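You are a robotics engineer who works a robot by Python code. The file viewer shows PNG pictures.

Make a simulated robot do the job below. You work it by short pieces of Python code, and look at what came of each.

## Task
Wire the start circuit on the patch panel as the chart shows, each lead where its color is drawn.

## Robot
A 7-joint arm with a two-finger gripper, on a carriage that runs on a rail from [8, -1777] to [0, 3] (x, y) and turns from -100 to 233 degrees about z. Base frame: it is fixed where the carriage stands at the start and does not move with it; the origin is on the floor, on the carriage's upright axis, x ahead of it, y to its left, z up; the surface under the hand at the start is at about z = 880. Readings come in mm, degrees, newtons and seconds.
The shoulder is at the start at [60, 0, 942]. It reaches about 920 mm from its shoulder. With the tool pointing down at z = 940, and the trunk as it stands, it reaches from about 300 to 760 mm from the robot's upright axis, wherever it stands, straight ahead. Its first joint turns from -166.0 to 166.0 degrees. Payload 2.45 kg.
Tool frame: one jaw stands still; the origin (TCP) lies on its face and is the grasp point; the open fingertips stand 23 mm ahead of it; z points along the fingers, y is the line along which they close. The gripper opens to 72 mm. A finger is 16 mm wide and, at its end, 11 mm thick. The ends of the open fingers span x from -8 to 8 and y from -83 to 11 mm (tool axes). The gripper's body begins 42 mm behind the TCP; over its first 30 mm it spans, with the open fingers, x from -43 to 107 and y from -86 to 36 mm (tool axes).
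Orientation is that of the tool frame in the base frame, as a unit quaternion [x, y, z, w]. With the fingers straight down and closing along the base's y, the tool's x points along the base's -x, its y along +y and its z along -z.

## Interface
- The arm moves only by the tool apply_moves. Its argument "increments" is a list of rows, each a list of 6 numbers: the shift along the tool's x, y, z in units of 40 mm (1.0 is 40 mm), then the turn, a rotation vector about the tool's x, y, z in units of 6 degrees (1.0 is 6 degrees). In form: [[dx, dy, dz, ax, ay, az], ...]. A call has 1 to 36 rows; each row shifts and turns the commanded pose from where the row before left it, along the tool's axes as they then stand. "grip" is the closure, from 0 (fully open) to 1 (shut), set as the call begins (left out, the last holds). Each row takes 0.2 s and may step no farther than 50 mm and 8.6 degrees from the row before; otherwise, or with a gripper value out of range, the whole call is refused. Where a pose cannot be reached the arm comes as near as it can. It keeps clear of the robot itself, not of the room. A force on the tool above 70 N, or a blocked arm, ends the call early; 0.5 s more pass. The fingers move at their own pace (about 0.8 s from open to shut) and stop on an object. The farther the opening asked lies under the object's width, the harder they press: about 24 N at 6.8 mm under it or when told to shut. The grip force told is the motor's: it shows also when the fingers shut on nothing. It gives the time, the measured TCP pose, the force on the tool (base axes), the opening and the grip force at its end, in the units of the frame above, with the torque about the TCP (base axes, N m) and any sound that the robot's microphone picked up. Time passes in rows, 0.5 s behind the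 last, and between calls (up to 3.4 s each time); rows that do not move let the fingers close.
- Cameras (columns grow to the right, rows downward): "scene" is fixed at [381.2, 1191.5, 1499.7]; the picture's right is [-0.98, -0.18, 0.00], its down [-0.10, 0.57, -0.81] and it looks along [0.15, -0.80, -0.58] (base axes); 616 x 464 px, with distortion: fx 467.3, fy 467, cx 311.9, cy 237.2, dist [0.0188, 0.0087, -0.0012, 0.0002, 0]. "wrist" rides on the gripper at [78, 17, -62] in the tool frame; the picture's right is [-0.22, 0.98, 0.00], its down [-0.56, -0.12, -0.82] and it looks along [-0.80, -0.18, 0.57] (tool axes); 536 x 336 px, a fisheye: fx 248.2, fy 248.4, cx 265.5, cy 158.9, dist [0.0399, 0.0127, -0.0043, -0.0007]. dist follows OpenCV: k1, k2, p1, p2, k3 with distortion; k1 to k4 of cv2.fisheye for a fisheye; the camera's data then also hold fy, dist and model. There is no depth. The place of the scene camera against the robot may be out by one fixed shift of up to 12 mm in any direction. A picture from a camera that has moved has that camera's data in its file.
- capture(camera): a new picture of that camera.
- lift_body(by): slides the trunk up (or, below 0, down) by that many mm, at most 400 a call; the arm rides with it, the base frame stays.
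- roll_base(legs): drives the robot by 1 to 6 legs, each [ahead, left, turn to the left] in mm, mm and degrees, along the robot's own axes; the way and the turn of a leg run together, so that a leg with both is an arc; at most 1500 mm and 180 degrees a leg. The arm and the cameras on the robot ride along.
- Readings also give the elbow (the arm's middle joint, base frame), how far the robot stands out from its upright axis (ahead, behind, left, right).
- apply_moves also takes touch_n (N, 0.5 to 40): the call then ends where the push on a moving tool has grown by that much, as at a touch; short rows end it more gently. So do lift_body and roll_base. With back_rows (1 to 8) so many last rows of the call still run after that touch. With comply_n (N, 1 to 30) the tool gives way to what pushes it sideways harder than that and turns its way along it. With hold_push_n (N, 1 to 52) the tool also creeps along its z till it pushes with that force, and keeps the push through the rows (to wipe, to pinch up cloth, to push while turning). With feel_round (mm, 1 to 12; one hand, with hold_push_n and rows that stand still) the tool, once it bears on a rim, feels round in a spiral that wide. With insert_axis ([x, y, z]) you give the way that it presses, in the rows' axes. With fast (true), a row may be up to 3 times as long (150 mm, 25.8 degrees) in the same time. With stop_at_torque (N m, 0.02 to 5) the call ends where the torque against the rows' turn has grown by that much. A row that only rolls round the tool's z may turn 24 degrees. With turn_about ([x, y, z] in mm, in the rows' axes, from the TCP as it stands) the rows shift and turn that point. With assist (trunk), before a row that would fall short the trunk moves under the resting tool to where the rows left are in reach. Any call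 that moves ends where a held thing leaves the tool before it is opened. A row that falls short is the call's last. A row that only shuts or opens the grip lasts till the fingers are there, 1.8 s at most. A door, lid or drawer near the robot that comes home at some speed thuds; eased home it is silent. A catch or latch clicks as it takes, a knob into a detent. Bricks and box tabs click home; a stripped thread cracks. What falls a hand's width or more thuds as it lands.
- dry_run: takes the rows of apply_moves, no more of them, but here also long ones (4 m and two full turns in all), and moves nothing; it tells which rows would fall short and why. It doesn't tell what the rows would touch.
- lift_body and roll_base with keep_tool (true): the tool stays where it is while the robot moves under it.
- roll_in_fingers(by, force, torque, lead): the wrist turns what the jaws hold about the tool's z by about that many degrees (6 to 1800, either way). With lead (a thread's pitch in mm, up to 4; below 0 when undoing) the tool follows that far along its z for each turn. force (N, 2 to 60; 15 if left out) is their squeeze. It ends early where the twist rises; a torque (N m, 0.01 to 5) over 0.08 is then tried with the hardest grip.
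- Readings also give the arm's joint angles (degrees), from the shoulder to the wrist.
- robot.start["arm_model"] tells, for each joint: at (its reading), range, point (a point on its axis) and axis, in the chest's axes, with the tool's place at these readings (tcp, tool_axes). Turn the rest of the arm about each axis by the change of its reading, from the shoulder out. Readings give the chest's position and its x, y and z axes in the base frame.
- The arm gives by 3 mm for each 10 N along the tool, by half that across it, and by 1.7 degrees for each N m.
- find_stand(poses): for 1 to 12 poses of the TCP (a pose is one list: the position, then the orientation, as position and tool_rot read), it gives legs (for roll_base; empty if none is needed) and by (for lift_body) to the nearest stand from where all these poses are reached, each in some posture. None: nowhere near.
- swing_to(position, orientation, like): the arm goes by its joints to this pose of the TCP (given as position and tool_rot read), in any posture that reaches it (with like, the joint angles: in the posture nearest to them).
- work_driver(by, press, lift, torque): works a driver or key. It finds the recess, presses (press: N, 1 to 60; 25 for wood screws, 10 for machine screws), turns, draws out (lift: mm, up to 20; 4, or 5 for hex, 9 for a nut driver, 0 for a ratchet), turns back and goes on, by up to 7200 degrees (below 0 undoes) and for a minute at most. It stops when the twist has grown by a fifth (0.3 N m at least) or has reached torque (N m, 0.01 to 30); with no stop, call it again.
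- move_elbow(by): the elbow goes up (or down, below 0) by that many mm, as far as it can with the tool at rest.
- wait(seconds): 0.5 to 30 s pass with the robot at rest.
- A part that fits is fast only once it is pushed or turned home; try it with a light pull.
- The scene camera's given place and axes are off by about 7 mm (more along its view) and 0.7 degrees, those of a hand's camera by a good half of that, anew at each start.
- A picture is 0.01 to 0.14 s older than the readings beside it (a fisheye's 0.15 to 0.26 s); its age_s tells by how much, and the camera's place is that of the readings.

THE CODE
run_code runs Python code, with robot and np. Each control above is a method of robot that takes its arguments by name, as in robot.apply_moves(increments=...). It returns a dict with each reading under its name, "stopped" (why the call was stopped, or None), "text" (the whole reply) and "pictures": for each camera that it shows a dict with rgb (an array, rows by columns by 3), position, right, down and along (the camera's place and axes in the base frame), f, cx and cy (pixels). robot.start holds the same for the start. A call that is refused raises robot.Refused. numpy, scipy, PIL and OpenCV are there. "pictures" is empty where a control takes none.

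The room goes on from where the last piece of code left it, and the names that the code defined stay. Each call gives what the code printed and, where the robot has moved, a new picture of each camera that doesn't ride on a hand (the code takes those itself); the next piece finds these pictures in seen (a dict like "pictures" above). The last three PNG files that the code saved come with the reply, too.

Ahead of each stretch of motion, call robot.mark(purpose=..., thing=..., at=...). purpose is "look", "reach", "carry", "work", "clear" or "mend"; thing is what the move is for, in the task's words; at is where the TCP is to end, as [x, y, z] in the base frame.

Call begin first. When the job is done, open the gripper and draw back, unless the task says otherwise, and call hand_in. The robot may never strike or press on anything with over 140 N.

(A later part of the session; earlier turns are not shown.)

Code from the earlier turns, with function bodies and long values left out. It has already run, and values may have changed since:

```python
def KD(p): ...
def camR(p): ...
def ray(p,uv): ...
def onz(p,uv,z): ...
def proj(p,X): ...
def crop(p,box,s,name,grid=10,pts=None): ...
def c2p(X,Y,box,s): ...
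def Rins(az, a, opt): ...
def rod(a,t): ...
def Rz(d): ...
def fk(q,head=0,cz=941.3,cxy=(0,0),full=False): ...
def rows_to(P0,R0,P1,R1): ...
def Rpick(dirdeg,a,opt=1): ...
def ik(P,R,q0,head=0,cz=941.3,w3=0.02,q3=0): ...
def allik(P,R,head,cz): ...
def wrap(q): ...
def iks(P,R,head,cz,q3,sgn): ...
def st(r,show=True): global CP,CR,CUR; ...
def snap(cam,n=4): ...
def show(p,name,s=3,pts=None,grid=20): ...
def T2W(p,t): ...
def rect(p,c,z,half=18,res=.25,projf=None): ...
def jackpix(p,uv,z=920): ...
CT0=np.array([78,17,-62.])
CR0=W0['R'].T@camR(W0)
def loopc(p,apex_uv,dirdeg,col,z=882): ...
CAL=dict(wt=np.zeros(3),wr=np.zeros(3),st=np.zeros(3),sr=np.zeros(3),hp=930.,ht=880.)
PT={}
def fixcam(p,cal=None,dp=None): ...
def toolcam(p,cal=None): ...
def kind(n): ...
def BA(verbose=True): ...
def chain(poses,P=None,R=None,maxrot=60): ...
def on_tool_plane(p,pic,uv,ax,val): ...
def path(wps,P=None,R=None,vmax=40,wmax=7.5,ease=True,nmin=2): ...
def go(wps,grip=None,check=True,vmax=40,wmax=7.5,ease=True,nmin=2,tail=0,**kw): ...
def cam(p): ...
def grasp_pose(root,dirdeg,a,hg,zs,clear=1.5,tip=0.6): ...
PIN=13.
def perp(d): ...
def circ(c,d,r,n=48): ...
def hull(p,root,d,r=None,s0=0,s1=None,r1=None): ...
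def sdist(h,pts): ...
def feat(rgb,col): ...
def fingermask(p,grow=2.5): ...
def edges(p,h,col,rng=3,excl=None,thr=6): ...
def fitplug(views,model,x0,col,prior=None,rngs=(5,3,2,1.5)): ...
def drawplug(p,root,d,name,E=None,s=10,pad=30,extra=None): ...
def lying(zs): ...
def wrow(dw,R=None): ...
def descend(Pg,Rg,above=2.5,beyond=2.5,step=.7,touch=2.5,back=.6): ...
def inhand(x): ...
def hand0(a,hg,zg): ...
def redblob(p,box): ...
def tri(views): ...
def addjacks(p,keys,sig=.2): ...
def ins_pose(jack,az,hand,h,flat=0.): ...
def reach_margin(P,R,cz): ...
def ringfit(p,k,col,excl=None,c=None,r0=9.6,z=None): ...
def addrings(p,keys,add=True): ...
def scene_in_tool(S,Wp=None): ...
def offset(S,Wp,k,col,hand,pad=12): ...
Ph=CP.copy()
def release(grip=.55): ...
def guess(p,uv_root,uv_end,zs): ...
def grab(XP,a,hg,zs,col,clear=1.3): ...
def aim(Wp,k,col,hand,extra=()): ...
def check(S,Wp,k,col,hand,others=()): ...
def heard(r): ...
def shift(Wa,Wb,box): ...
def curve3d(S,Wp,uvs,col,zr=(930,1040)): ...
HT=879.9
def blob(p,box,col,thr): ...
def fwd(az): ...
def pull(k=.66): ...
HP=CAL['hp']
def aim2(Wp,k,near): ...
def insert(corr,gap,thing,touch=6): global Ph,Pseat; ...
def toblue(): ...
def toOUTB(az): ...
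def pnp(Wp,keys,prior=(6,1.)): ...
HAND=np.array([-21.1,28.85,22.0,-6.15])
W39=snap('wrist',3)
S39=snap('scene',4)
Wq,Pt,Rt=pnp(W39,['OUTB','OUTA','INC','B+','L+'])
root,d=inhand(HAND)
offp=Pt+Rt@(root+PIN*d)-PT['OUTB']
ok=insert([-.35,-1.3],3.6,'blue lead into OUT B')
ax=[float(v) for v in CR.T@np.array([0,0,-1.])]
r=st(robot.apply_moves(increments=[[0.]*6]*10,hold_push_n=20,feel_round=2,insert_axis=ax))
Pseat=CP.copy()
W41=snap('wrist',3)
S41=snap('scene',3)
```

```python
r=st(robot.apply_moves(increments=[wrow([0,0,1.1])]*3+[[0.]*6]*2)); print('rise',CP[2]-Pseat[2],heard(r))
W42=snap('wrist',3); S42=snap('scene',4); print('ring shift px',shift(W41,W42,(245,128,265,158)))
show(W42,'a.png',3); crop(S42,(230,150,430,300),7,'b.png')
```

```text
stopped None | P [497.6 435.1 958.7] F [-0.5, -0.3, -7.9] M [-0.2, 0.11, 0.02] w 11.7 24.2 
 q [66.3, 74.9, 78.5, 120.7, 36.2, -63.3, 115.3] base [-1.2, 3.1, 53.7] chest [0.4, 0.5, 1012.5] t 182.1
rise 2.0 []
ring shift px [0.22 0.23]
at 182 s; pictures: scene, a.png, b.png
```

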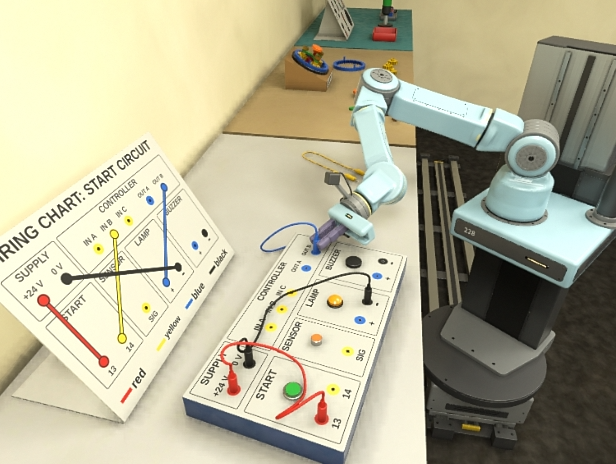

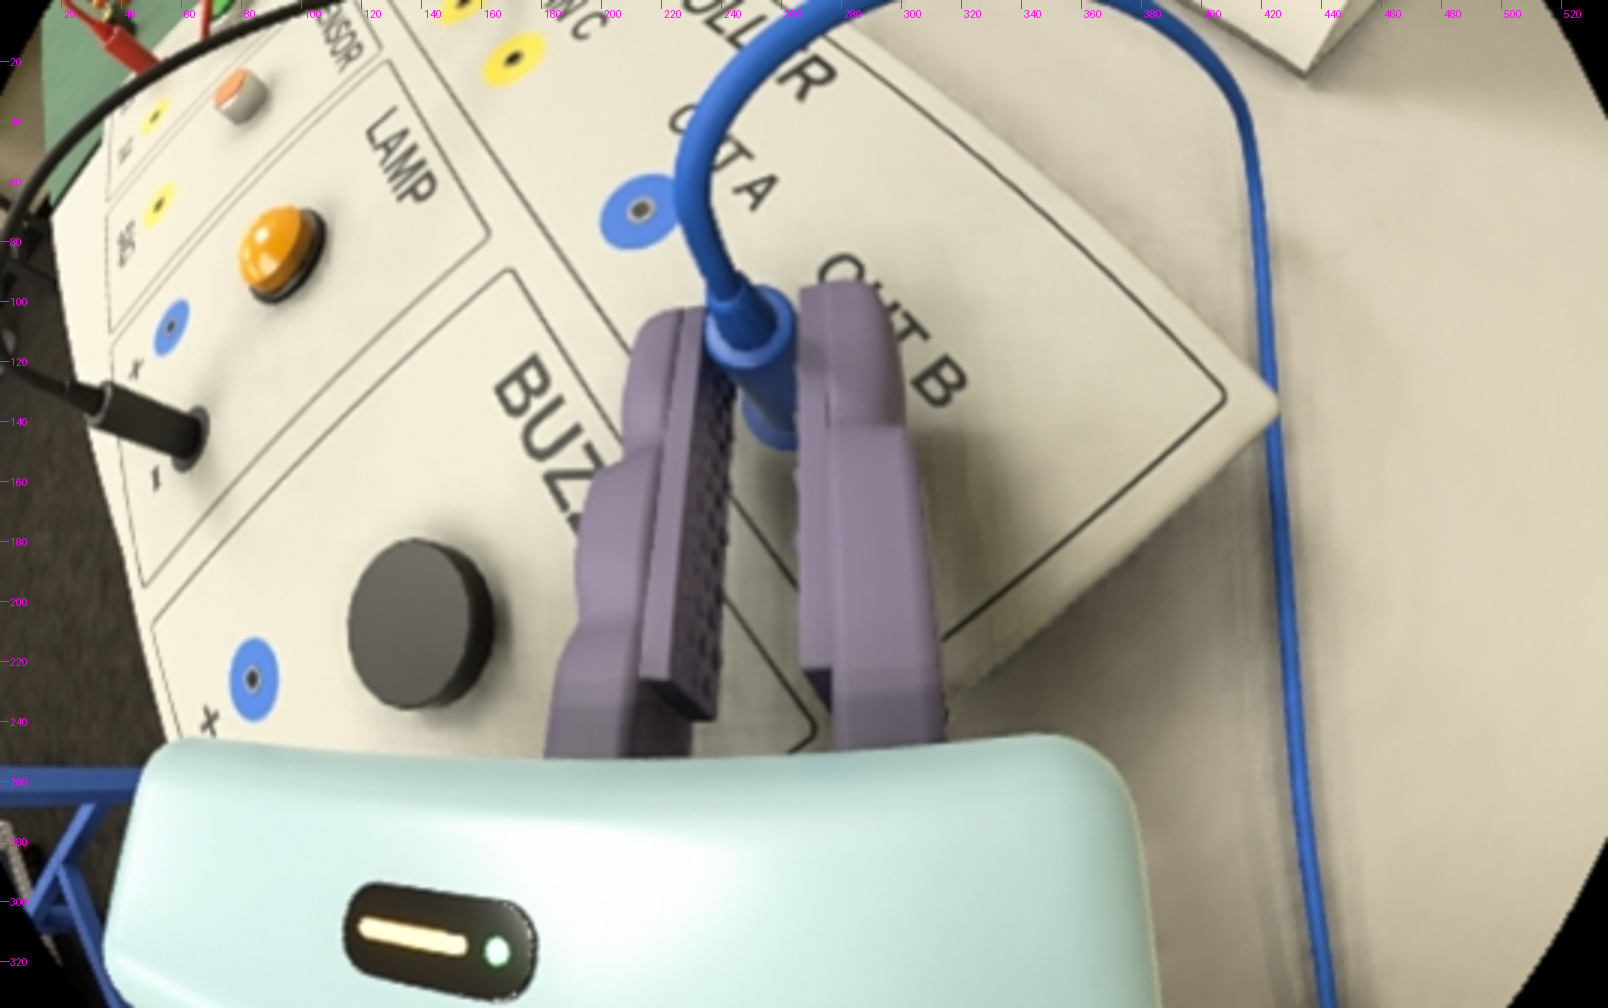

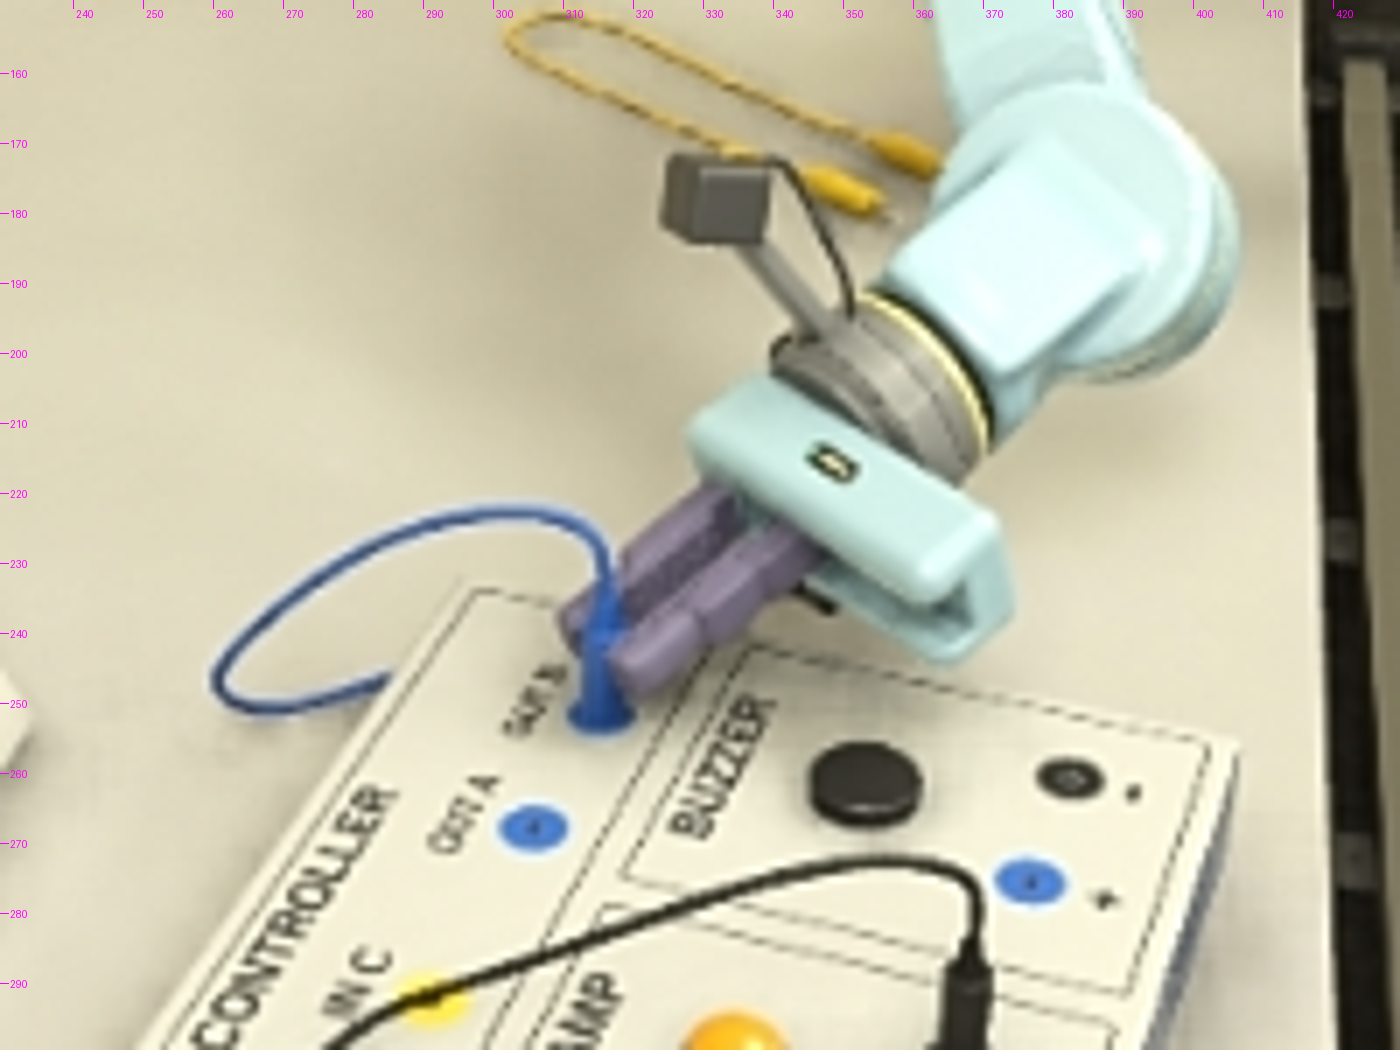

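```python
cq=[onz(cam(W42),c2p(*q,(0,0),3),HT+3) for q in [(1285,620),(1300,820),(1325,1000)]]; print(cq)
XP=np.array([468,275,-130.]); A_,HG_=22,23
Pg,Rg,zg=grasp_pose(XP,XP[2],A_,HG_,HT); azk=XP[2]+180; print(Pg)
def toblue2(): return [(CP-CR[:,2]*26+[0,0,8]+CR[:,1]*.5,CR),(np.array([470,365,1020.]),Rins(48,50,1)),(Pg+fwd(azk)*10+[0,0,85],Rins(azk,96,1))]
rows,poses=path(toblue2()+[(Pg+[0,0,20],Rg),(Pg,Rg)],vmax=30,wmax=6.5); t=robot.dry_run(increments=rows)['text']; print(len(rows),t)
if 'every row' in t:
    release(.66); robot.mark(purpose='reach',thing='blue lead, second plug',at=[float(v) for v in Pg])
    go(toblue2(),vmax=30,wmax=6.5,tail=1)
    W43=snap('wrist',3); S43=snap('scene',3); show(W43,'a.png',3); crop(S43,(230,150,430,300),7,'b.png')
```

```text
[array([545.99, 354.84, 882.9 ]), array([514.99, 323.34, 882.9 ]), array([489.27, 287.5 , 882.9 ])]
[493.44 293.65 904.82]
18 every row is in reach
stopped None | P [499.8 302.1 988.3] F [-0.1, 0.5, 0.6] M [-0.01, 0.01, 0.05] w 24.5 0.1 
 q [60.8, 50.6, 64.1, 90.9, 160.8, -90.3, 42.5] base [-1.2, 3.1, 53.7] chest [0.2, 0.2, 1012.6] t 187.5
 rows 16 err [-0.07  0.79 -1.52] [-0.26  0.33 -0.01]
at 188 s; pictures: scene, a.png, b.png
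```

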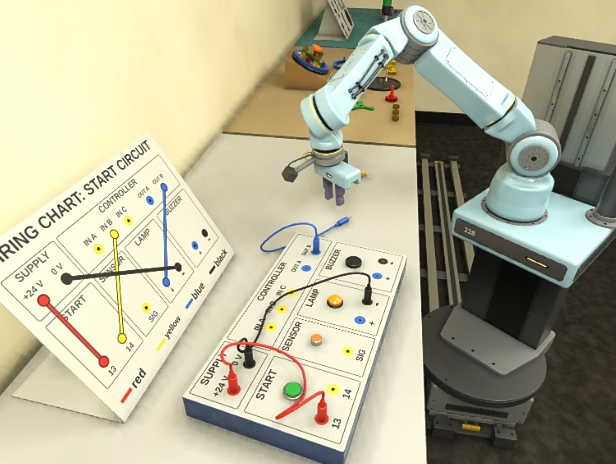

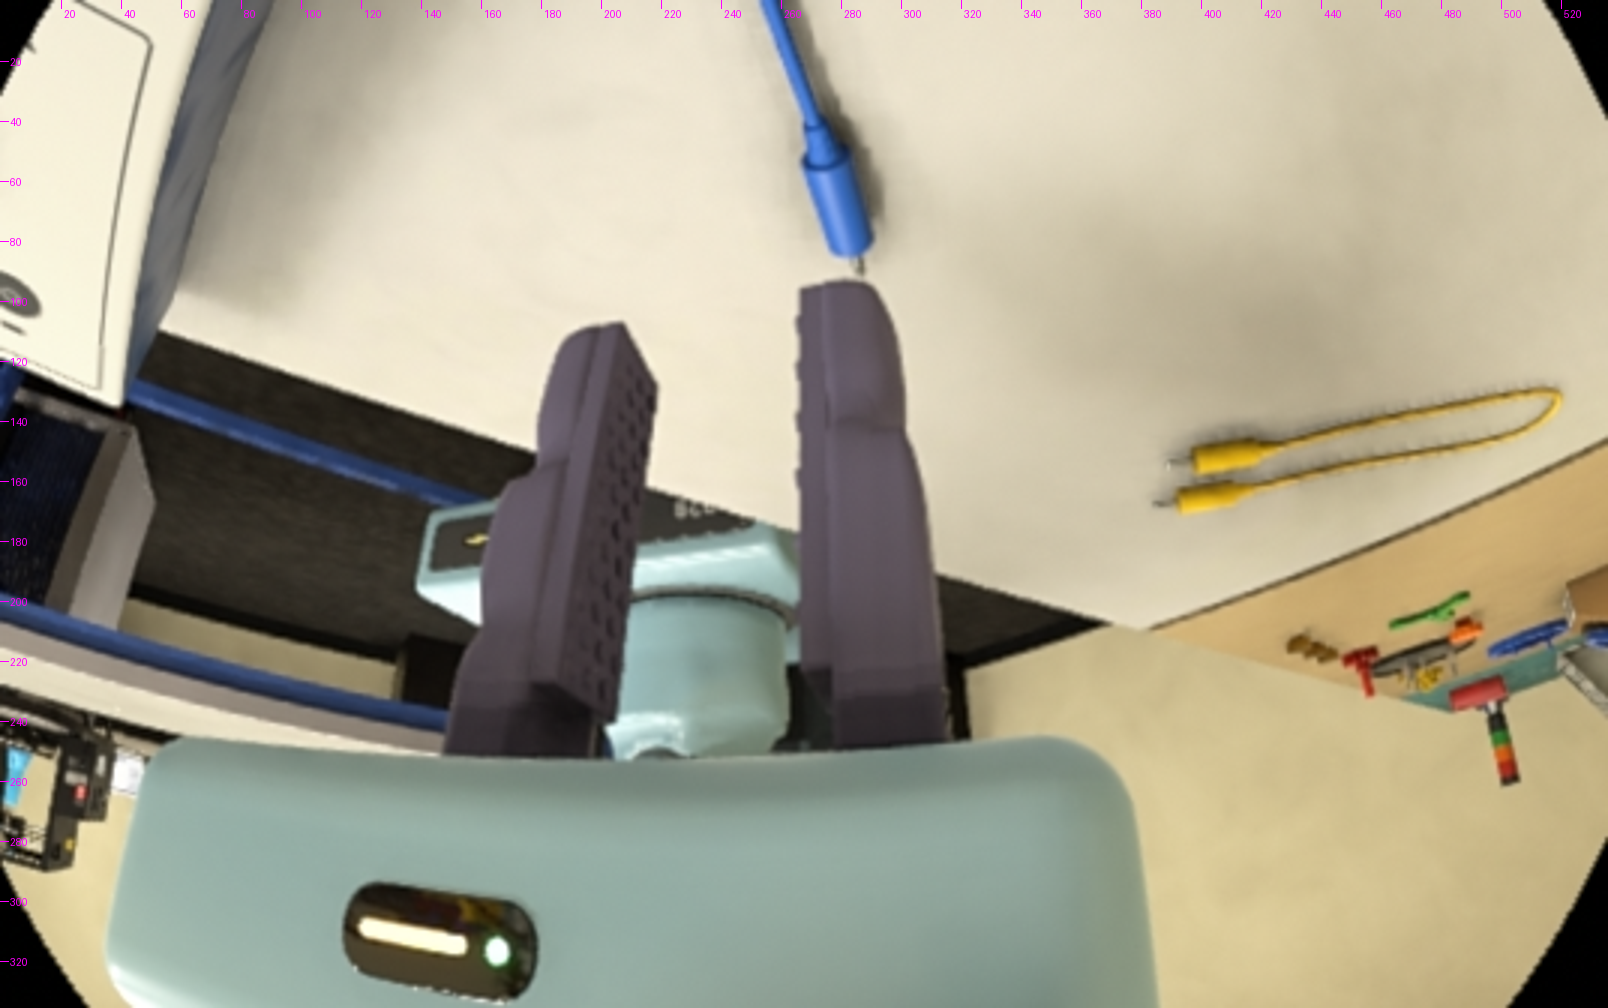

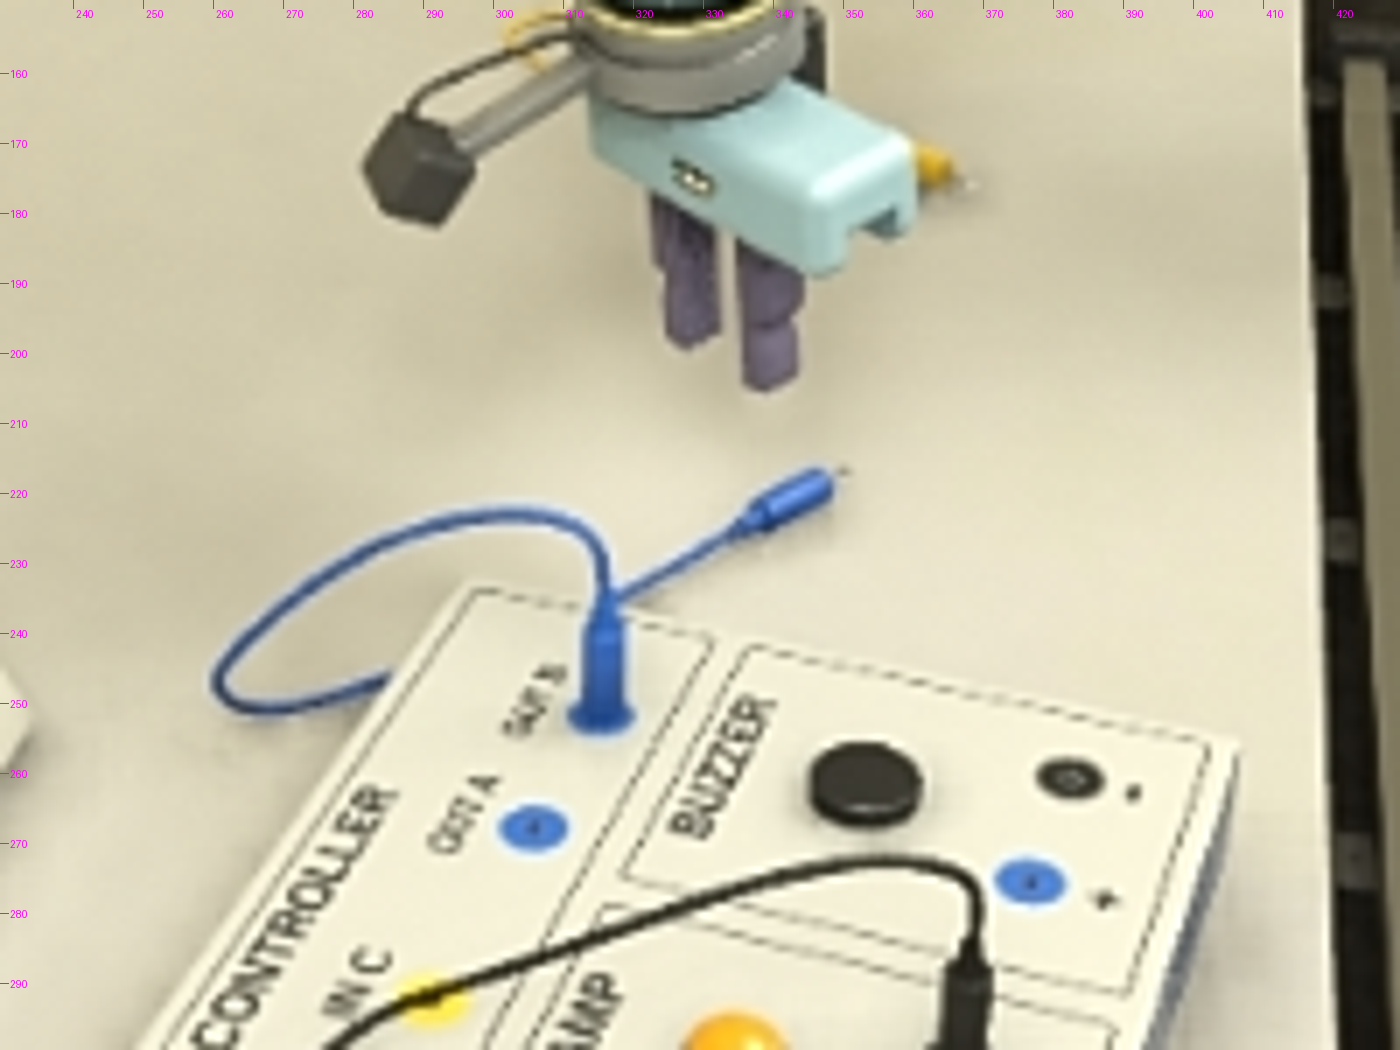

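```python
x0=guess(W43,c2p(850,243,(0,0),3),c2p(815,122,(0,0),3),HT)
XP,E=fitplug([(cam(W43),fingermask(W43)),(cam(S43),None)],lying(HT),x0,'blu'); drawplug(cam(W43),*lying(HT)(XP),'a.png',E[0])
PC=np.array([PT['P_c1'],PT['P_c4']]); u=(PC[0]-PC[1]); u/=np.linalg.norm(u); v=np.array([-u[1],u[0],0]); print(PC,u,v)
def panel_gap(X):
    a=(X-PC[1])@u; b=(X-PC[1])@v; L=np.linalg.norm(PC[0]-PC[1])
    da=np.maximum(np.maximum(-a,a-L),0); db=np.maximum(np.maximum(-b,b-238),0); dz=np.maximum(X[:,2]-HP,0); return np.sqrt(da**2+db**2+dz**2)
def box(x,y,z,n=6): return np.array([[a,b,c] for a in np.linspace(*x,n) for b in np.linspace(*y,n) for c in np.linspace(*z,n)])
CAMBOX=np.array([CT0+CAL['wt']+CR0@q for q in box((-15,15),(-15,15),(-30,0))]); print(CAMBOX.min(0),CAMBOX.max(0))
BODY=box((-23,23),(-86,30),(-82,-42),8); BLOCK=box((-43,-20),(-13,19),(-86,-48))
A_,HG_=22,23
Pg,Rg,zg=grasp_pose(XP,XP[2],A_,HG_,HT); azk=XP[2]+180
print(Pg,[panel_gap(Pg+B@Rg.T).min().round(1) for B in (CAMBOX,BODY,BLOCK)])
print(robot.dry_run(increments=path([(Pg+[0,0,20],Rg),(Pg,Rg)],vmax=20,wmax=4)[0])['text'])
```

```text
fit [ 462.18  252.44 -127.75] r 5.81 sd [0.1  0.11 0.27 0.04] n [91, 31] rms px 0.35
[[636.89 819.94 929.83]
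 [558.53 390.11 929.83]] [0.18 0.98 0.  ] [-0.98  0.18  0.  ]
[ 61.51  -1.47 -85.71] [108.83  36.94 -43.89]
[486.87 272.08 904.82] [np.float64(26.9), np.float64(55.0), np.float64(125.3)]
every row is in reach
at 188 s; pictures: scene, a.png
```

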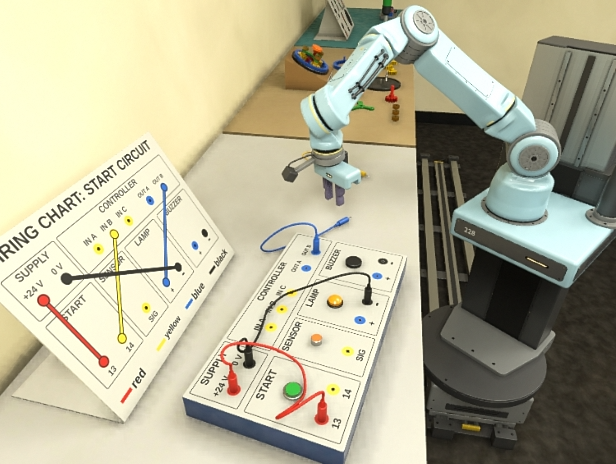

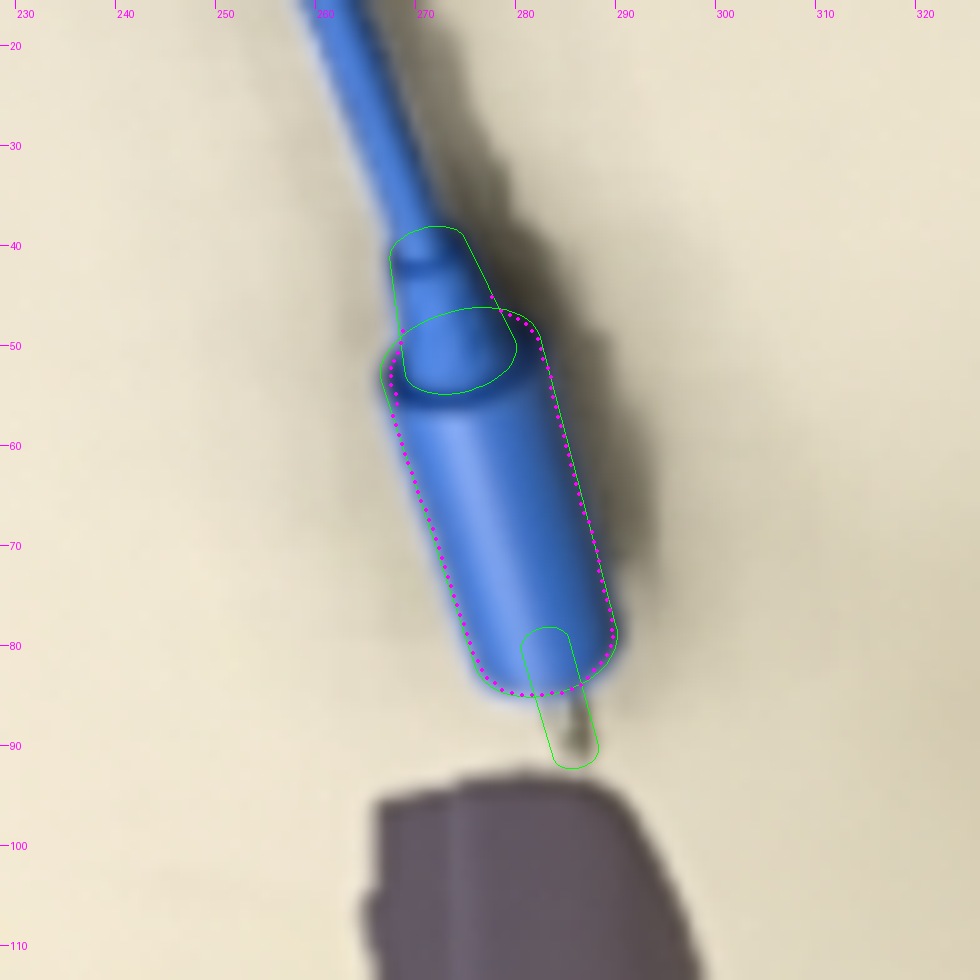

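```python
go([(Pg+[0,0,20],Rg)],vmax=20,wmax=4,tail=1)
W44=snap('wrist',3)
XP2,E=fitplug([(cam(W44),fingermask(W44))],lying(HT),XP,'blu'); drawplug(cam(W44),*lying(HT)(XP2),'b.png',E[0])
if np.linalg.norm(XP2[:2]-XP[:2])<5 and abs(XP2[2]-XP[2])<3:
    XP=XP2; HAND=grab(XP,A_,HG_,HT,'blu',clear=1.8); HAND0=HAND.copy()
```

```text
stopped None | P [487.1 271.3 925. ] F [0.3, 0.7, 0.9] M [0.01, 0.01, 0.0] w 24.5 0.1 
 q [58.2, 58.3, 60.9, 90.4, 163.9, -104.2, 48.4] base [-1.2, 3.1, 53.7] chest [-0.2, 1.2, 1012.7] t 189.2
 rows 7 err [ 0.23 -0.78  0.18] [ 0.07 -0.4  -0.  ]
fit [ 458.42  250.6  -127.85] r 6.1 sd [0.08 0.1  0.19 0.03] n [102] rms px 0.27
stopped stopped in row 11: the force on the tool changed by as much as was asked; the commanded pose now lies on the row's line, as far along as the tool got | P [483.7 269.5 905.5] F [-0.9, -1.4, 0.2] M [0.01, -0.01, 0.01] w 24.5 0.0 
 q [58.1, 59.7, 60.0, 91.9, 161.8, -101.7, 48.3] base [-1.2, 3.1, 53.7] chest [-0.1, 1.2, 1012.7] t 192.0
  rel [ 0.32 -0.51  0.68]
stopped None | P [483.7 269.5 905.5] F [-0.7, -0.2, -0.2] M [-0.04, -0.02, -0.01] w 11.5 24.0 
 q [58.1, 59.7, 60.0, 91.9, 161.8, -101.7, 48.3] base [-1.2, 3.1, 53.7] chest [-0.1, 1.2, 1012.7] t 192.9
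planned [-21.33  29.02  22.    -5.7 ]
fit [-20.82  29.5   23.11  -6.46] r 6.43 sd [0.82 0.81 0.72 0.26 0.12] n [42] rms px 0.41
at 193 s; pictures: scene, b.png, a.png
```

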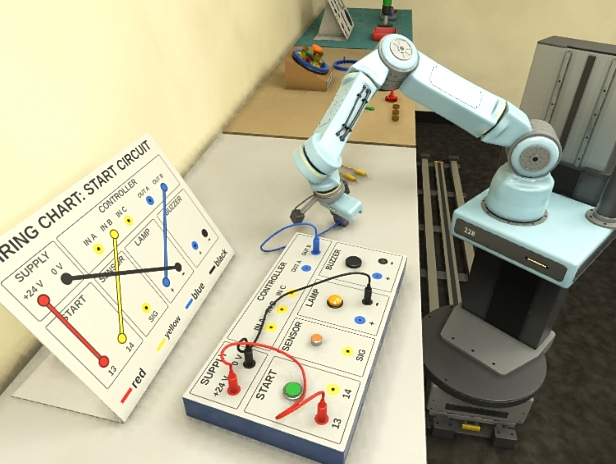

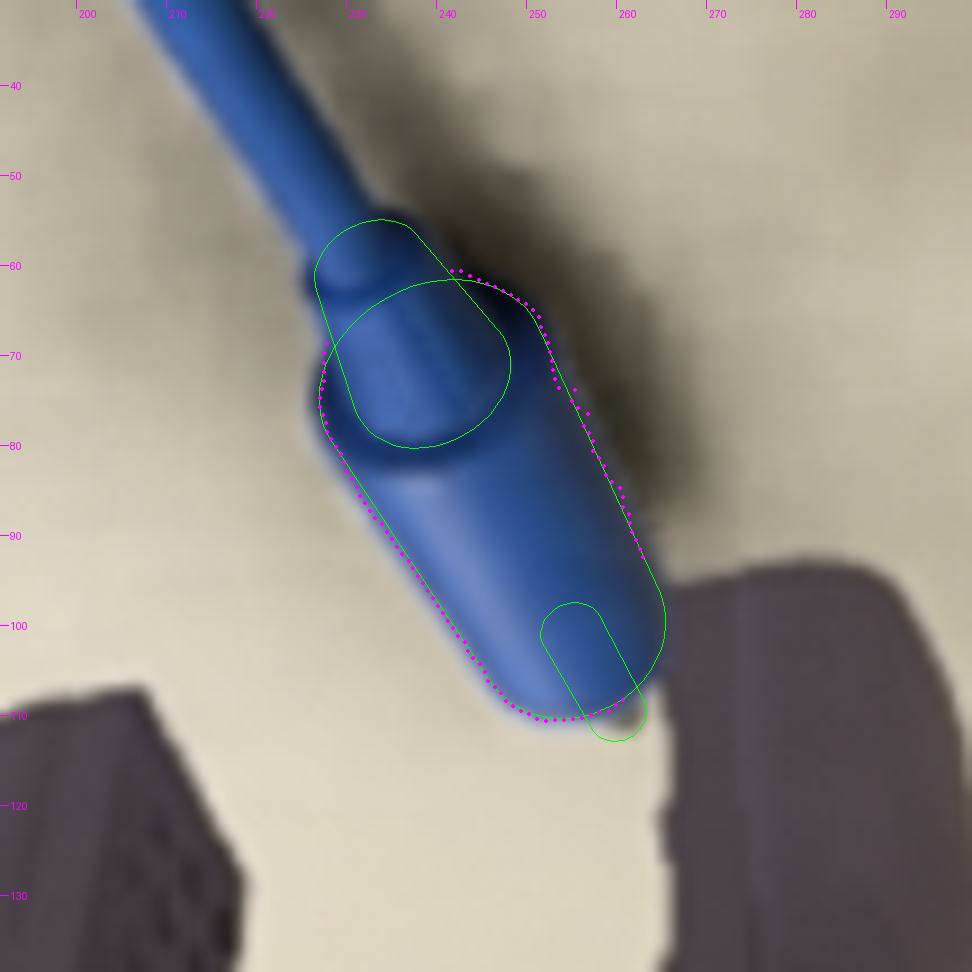

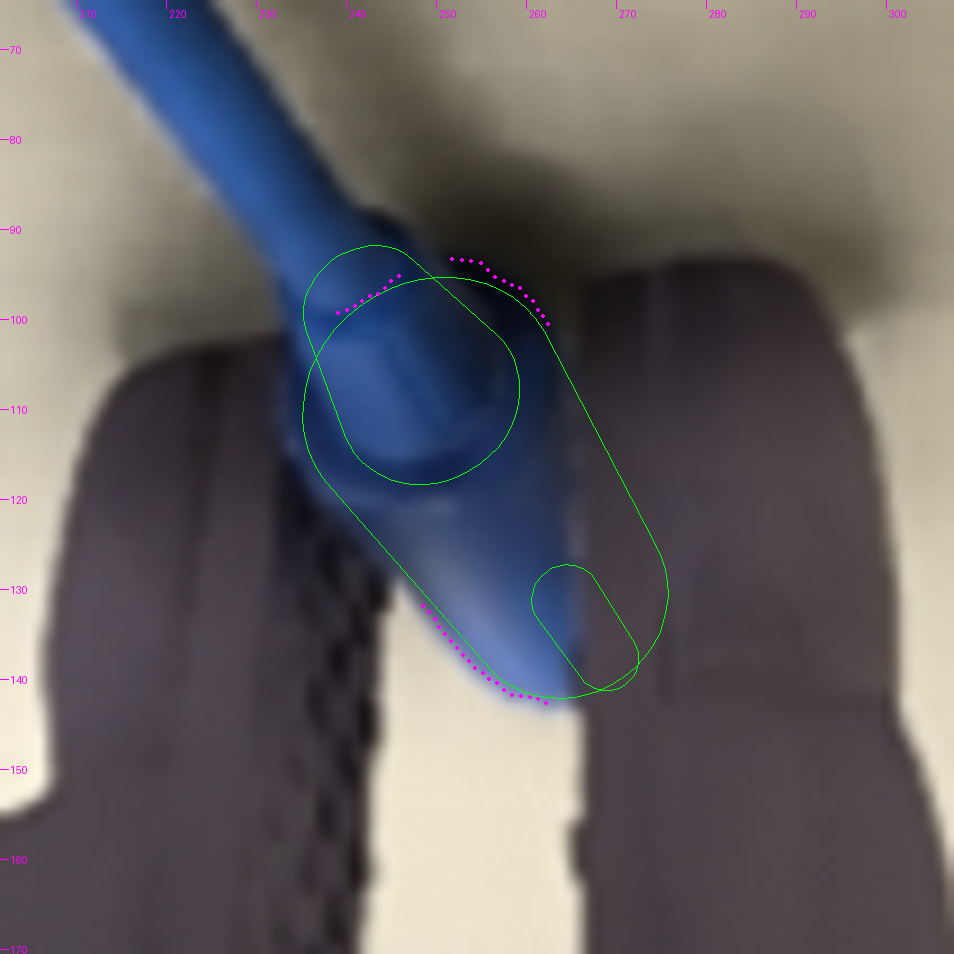

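```python
HAND0=np.array([-21.0,29.7,22.0,-6.1]); HAND=HAND0.copy()
az=22; Pi,Ri=ins_pose(PT['L+'],az,HAND,0); print(Pi)
wps=[(CP+[-3,0,45],CR),(np.array([410,330,1125.]),Rins(40,72,1)),(np.array([345,480,1135.]),Rins(28,42,1)),(np.array([335,590,1075.]),Rins(az,26,1)),(Pi-fwd(az-25)*50+[0,0,55],Ri)]
rows,poses=path(wps+[(Pi+[0,0,18],Ri),(Pi-[0,0,10],Ri)],vmax=26,wmax=6); t=robot.dry_run(increments=rows)['text']; print(len(rows),t)
if 'every row' in t:
    robot.mark(purpose='carry',thing='blue lead to LAMP +',at=[float(v) for v in Pi+[0,0,18]])
    go(wps,vmax=26,wmax=6,tail=1)
    for i in range(2): W45=snap('wrist',3); S45=snap('scene',3)
    show(W45,'b.png',3); crop(S45,(200,170,480,420),5,'c.png')
    HAND,XJ=aim(W45,'L+','blu',HAND0); print(HAND,XJ)
```

```text
[385.78 615.13 960.43]
30 would fall short: row 3 (row 3: joint 5 at its end (1 is at the shoulder); short by 26.0 mm and 1.0 degrees; another posture of the arm reaches the last pose; with assist the robot looks for a place from which the rows are in reach)
at 193 s; pictures: scene
```

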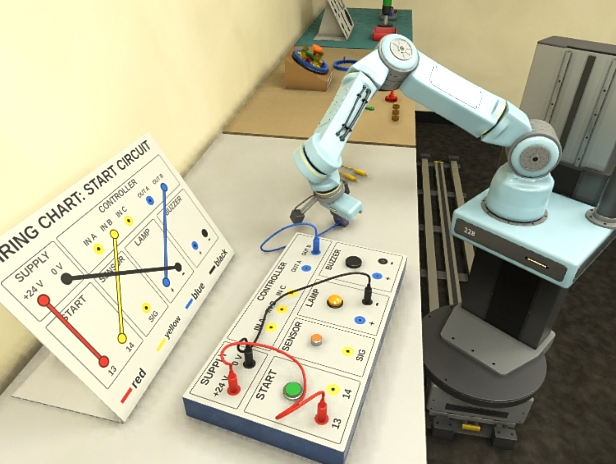

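```python
wps=[(CP+[-2,0,18],Rins(azk-1,109,1)),(CP+[-15,8,80],Rins(azk-5,92,1)),(np.array([410,330,1115.]),Rins(36,62,1)),(np.array([345,480,1135.]),Rins(27,39,1)),(np.array([335,590,1075.]),Rins(az,26,1)),(Pi-fwd(az-25)*50+[0,0,55],Ri)]
rows,poses=path(wps+[(Pi+[0,0,18],Ri),(Pi-[0,0,10],Ri)],vmax=26,wmax=6); t=robot.dry_run(increments=rows)['text']; print(len(rows),t)
if 'every row' in t:
    robot.mark(purpose='carry',thing='blue lead to LAMP +',at=[float(v) for v in Pi+[0,0,18]])
    go(wps,vmax=26,wmax=6,tail=1)
    for i in range(2): W45=snap('wrist',3); S45=snap('scene',3)
    show(W45,'b.png',3); crop(S45,(200,170,480,420),5,'c.png')
    HAND,XJ=aim(W45,'L+','blu',HAND0); print(HAND,XJ)
```

```text
29 every row is in reach
stopped None | P [ 337.2  616.8 1015.2] F [0.4, -0.3, -0.2] M [-0.01, 0.01, 0.04] w 11.5 24.0 
 q [8.0, 46.9, 43.6, 100.3, 89.1, -86.5, 151.9] base [-1.2, 3.1, 53.7] chest [-0.1, 1.2, 1013.2] t 198.5
 rows 26 err [ 1.35 -0.95 -0.23] [-0.17  0.23  0.03]
L+ seen [403.2  628.36 929.83] -fit [1.47 0.2  0.  ] r 9.09 45
fit [-20.87  29.1   20.14  -6.58] r 5.97 sd [0.61 0.56 0.63 0.19 0.07] n [37] rms px 0.23
[-20.87  29.1   20.14  -6.58] [403.67 628.86 929.83]
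at 199 s; pictures: scene, b.png, c.png, a.png
```

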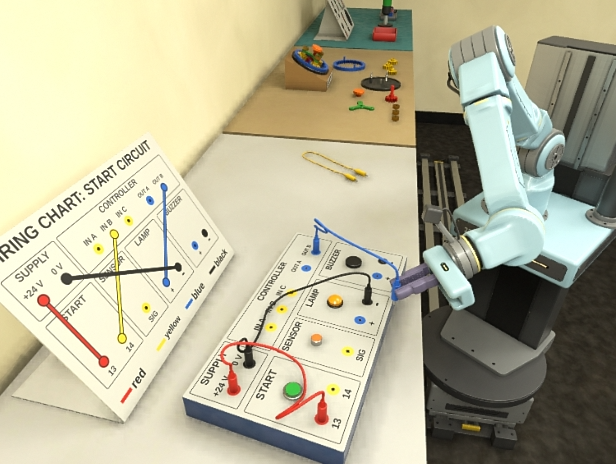

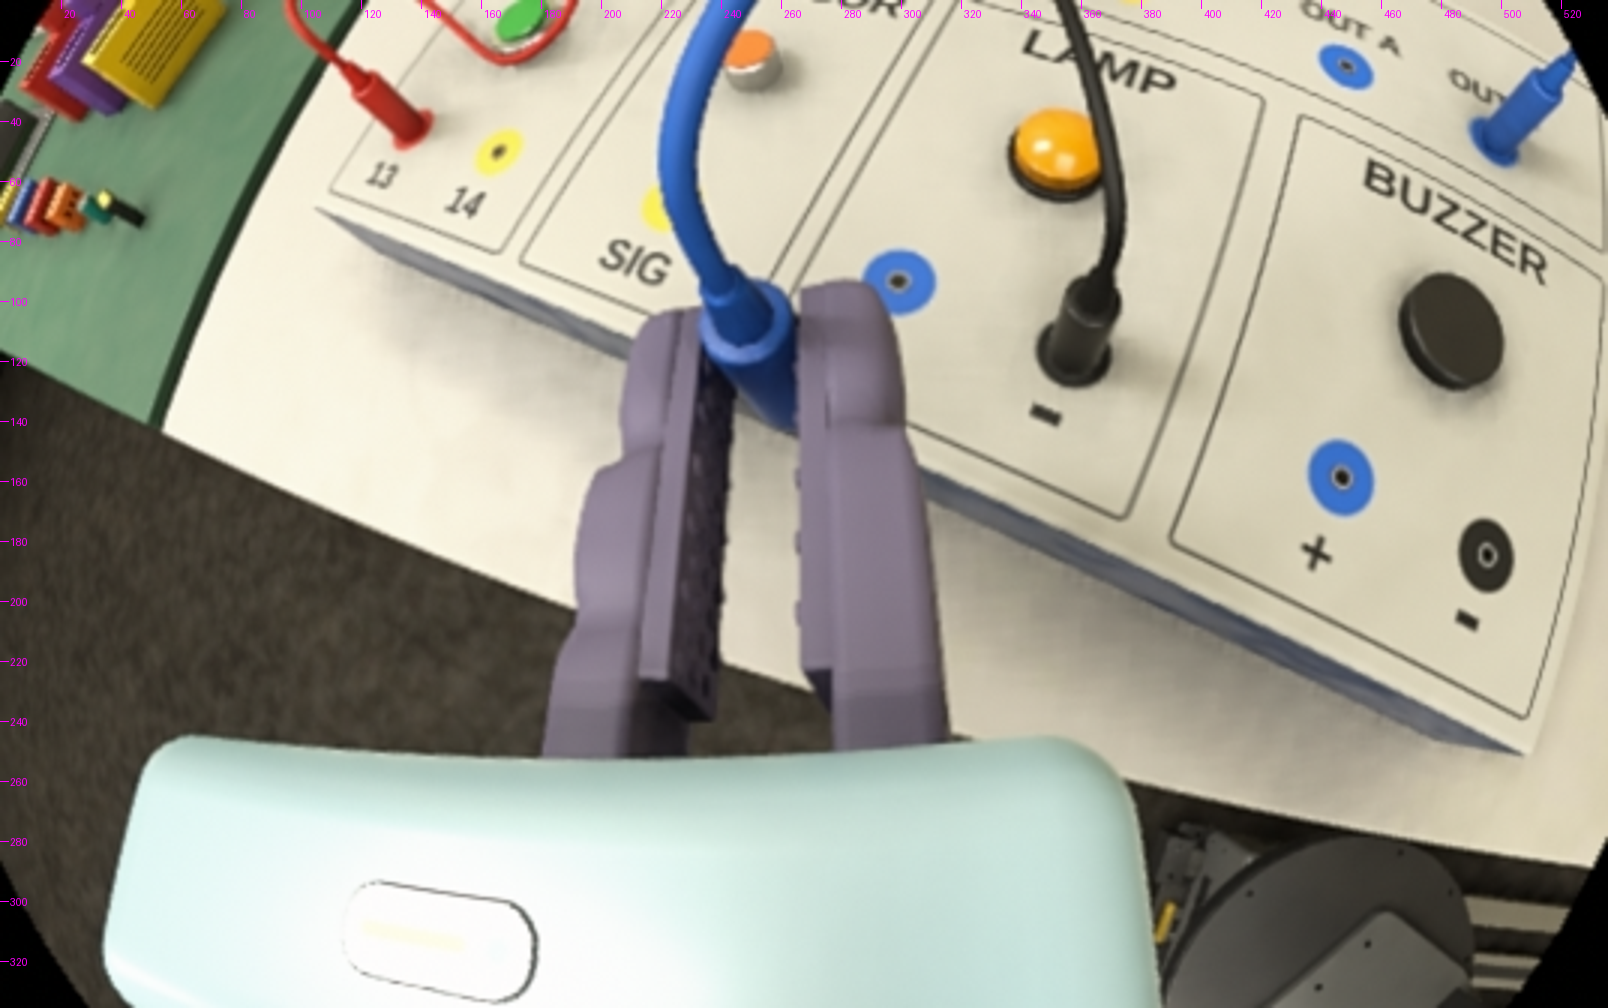

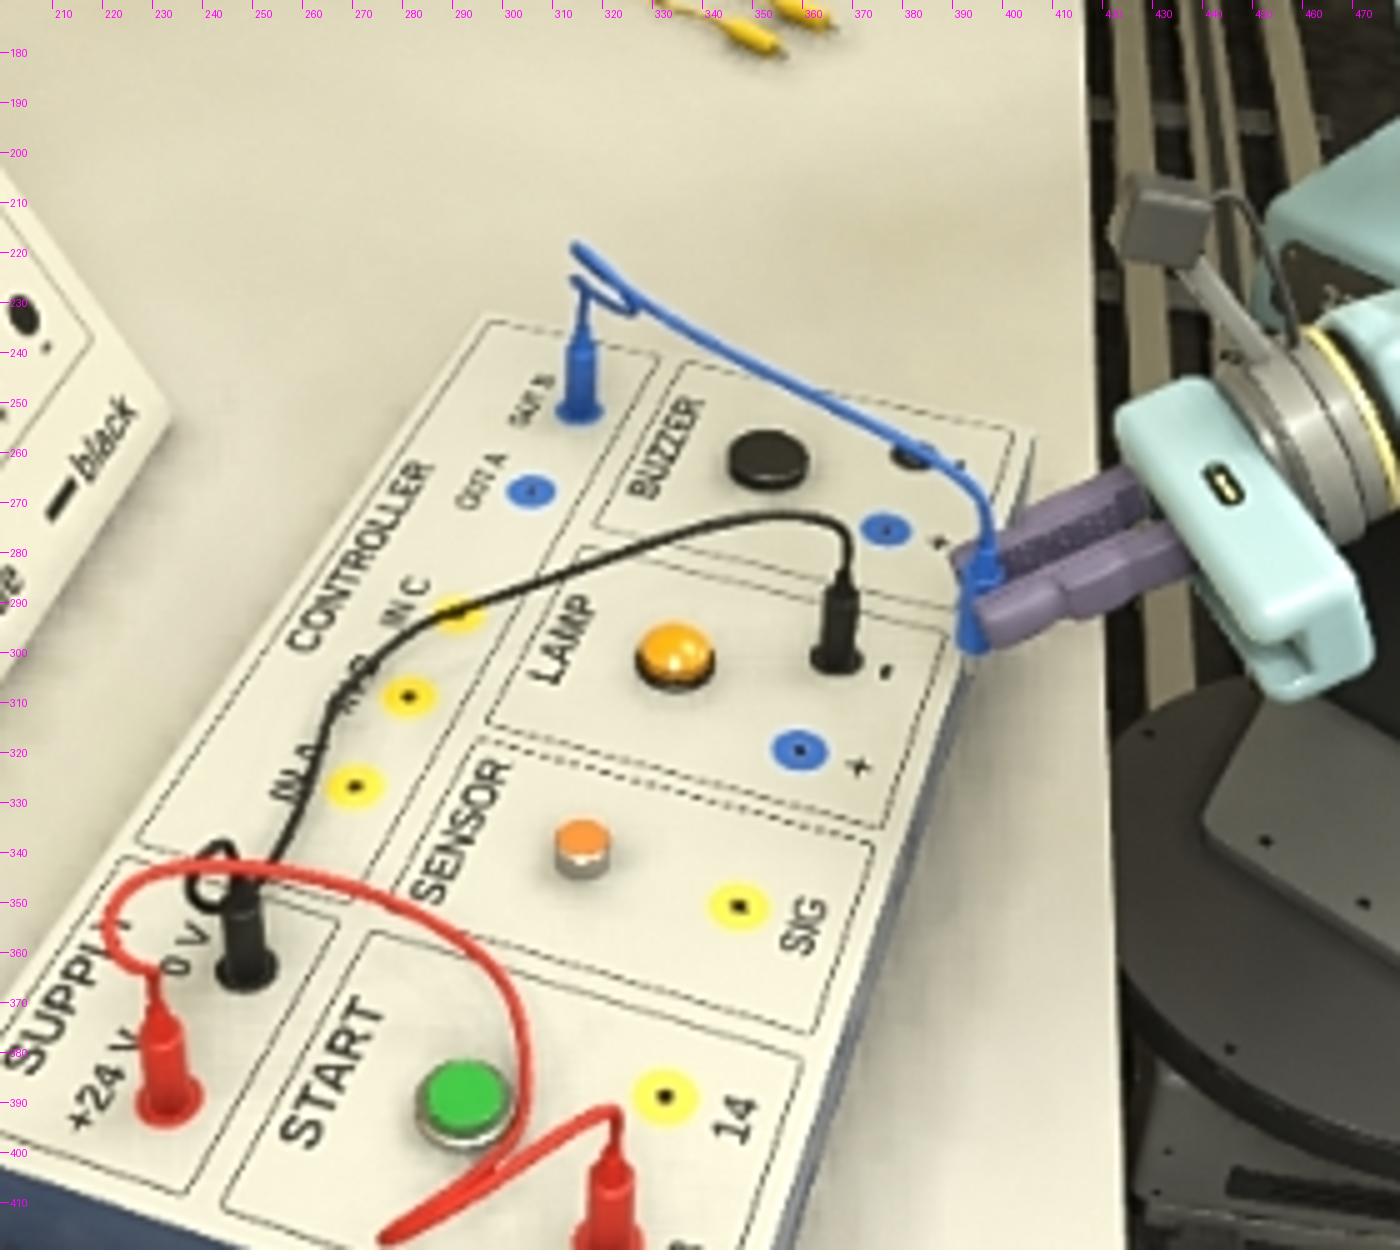

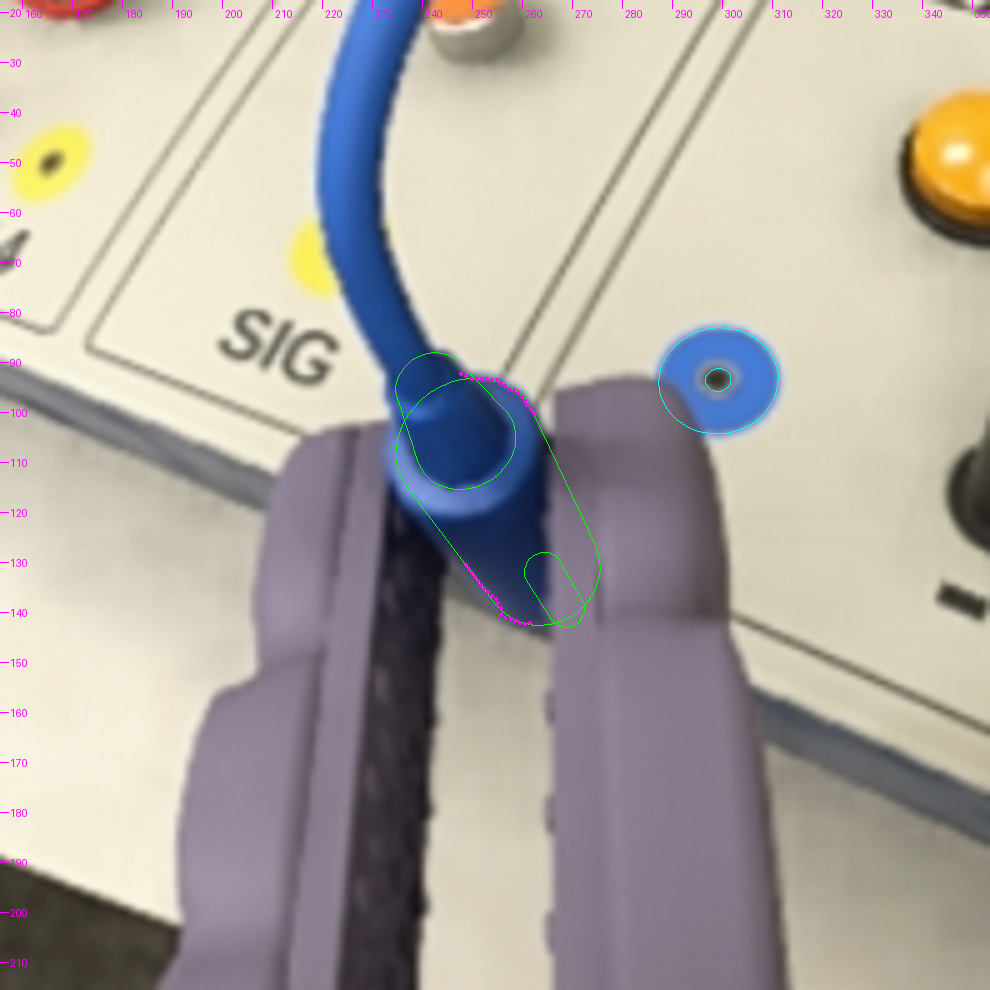

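```python
x,E=fitplug([(toolcam(W45),fingermask(W45,1.5))],inhand,HAND0,'blu',prior=[1.5,1.5,.7,.4]); HAND=x
XJ=PT['L+']+.7*(XJ-PT['L+'])
Pi,Ri=ins_pose(XJ,az,HAND,0)
go([(Pi-fwd(5)*15+[0,0,33],Ri),(Pi+[0,0,18],Ri)],vmax=11,wmax=3,tail=2)
W46=snap('wrist',3); S46=snap('scene',4)
Wq,Pt,Rt=pnp(W46,['L+','SIG','14','B+','OUTA'])
root,d=inhand(HAND); offp=Pt+Rt@(root+PIN*d)-PT['L+']; print('pnp tip-jack',offp,Rt@d)
off=check(S46,W46,'L+','blu',HAND,others=['SIG']); show(W46,'c.png',2)
```

```text
fit [-19.64  28.16  21.08  -6.25] r 5.99 sd [1.07 0.93 0.76 0.3  0.07] n [37] rms px 0.12
stopped None | P [386.7 617.1 975.8] F [-0.5, -0.6, -0.4] M [0.0, 0.02, 0.01] w 11.5 24.4 
 q [11.0, 52.4, 41.6, 97.4, 80.7, -84.0, 152.9] base [-1.2, 3.1, 53.7] chest [0.0, 1.2, 1012.5] t 201.0
 rows 10 err [-0.92  1.44 -0.48] [ 0.19 -0.04 -0.06]
L+ [ 1.72 -0.33] 9.32 11 | SIG [ 1.2  -0.71] 9.41 75 | 14 [ 1.2  -0.84] 9.3 55 | B+ [ 1.02 -1.13] 9.21 94 | OUTA [ 1.03 -0.87] 8.96 63 | 
true-read [-1.18  0.28  0.11] [ 0.08 -0.28  0.07] sd [0.19 0.35 0.23 0.14 0.19 0.06] res 0.03780704051888506
pnp tip-jack [-0.52  2.42  4.78] [ 0.01  0.   -1.  ]
L+ [ 1.61 -0.4   0.  ] 9.37 14
SIG [ 1.2  -0.69  0.  ] 9.4 75
tip-jack [-0.68  2.3   5.07] axis [ 0.  0. -1.]
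at 201 s; pictures: scene, b.png, c.png
```

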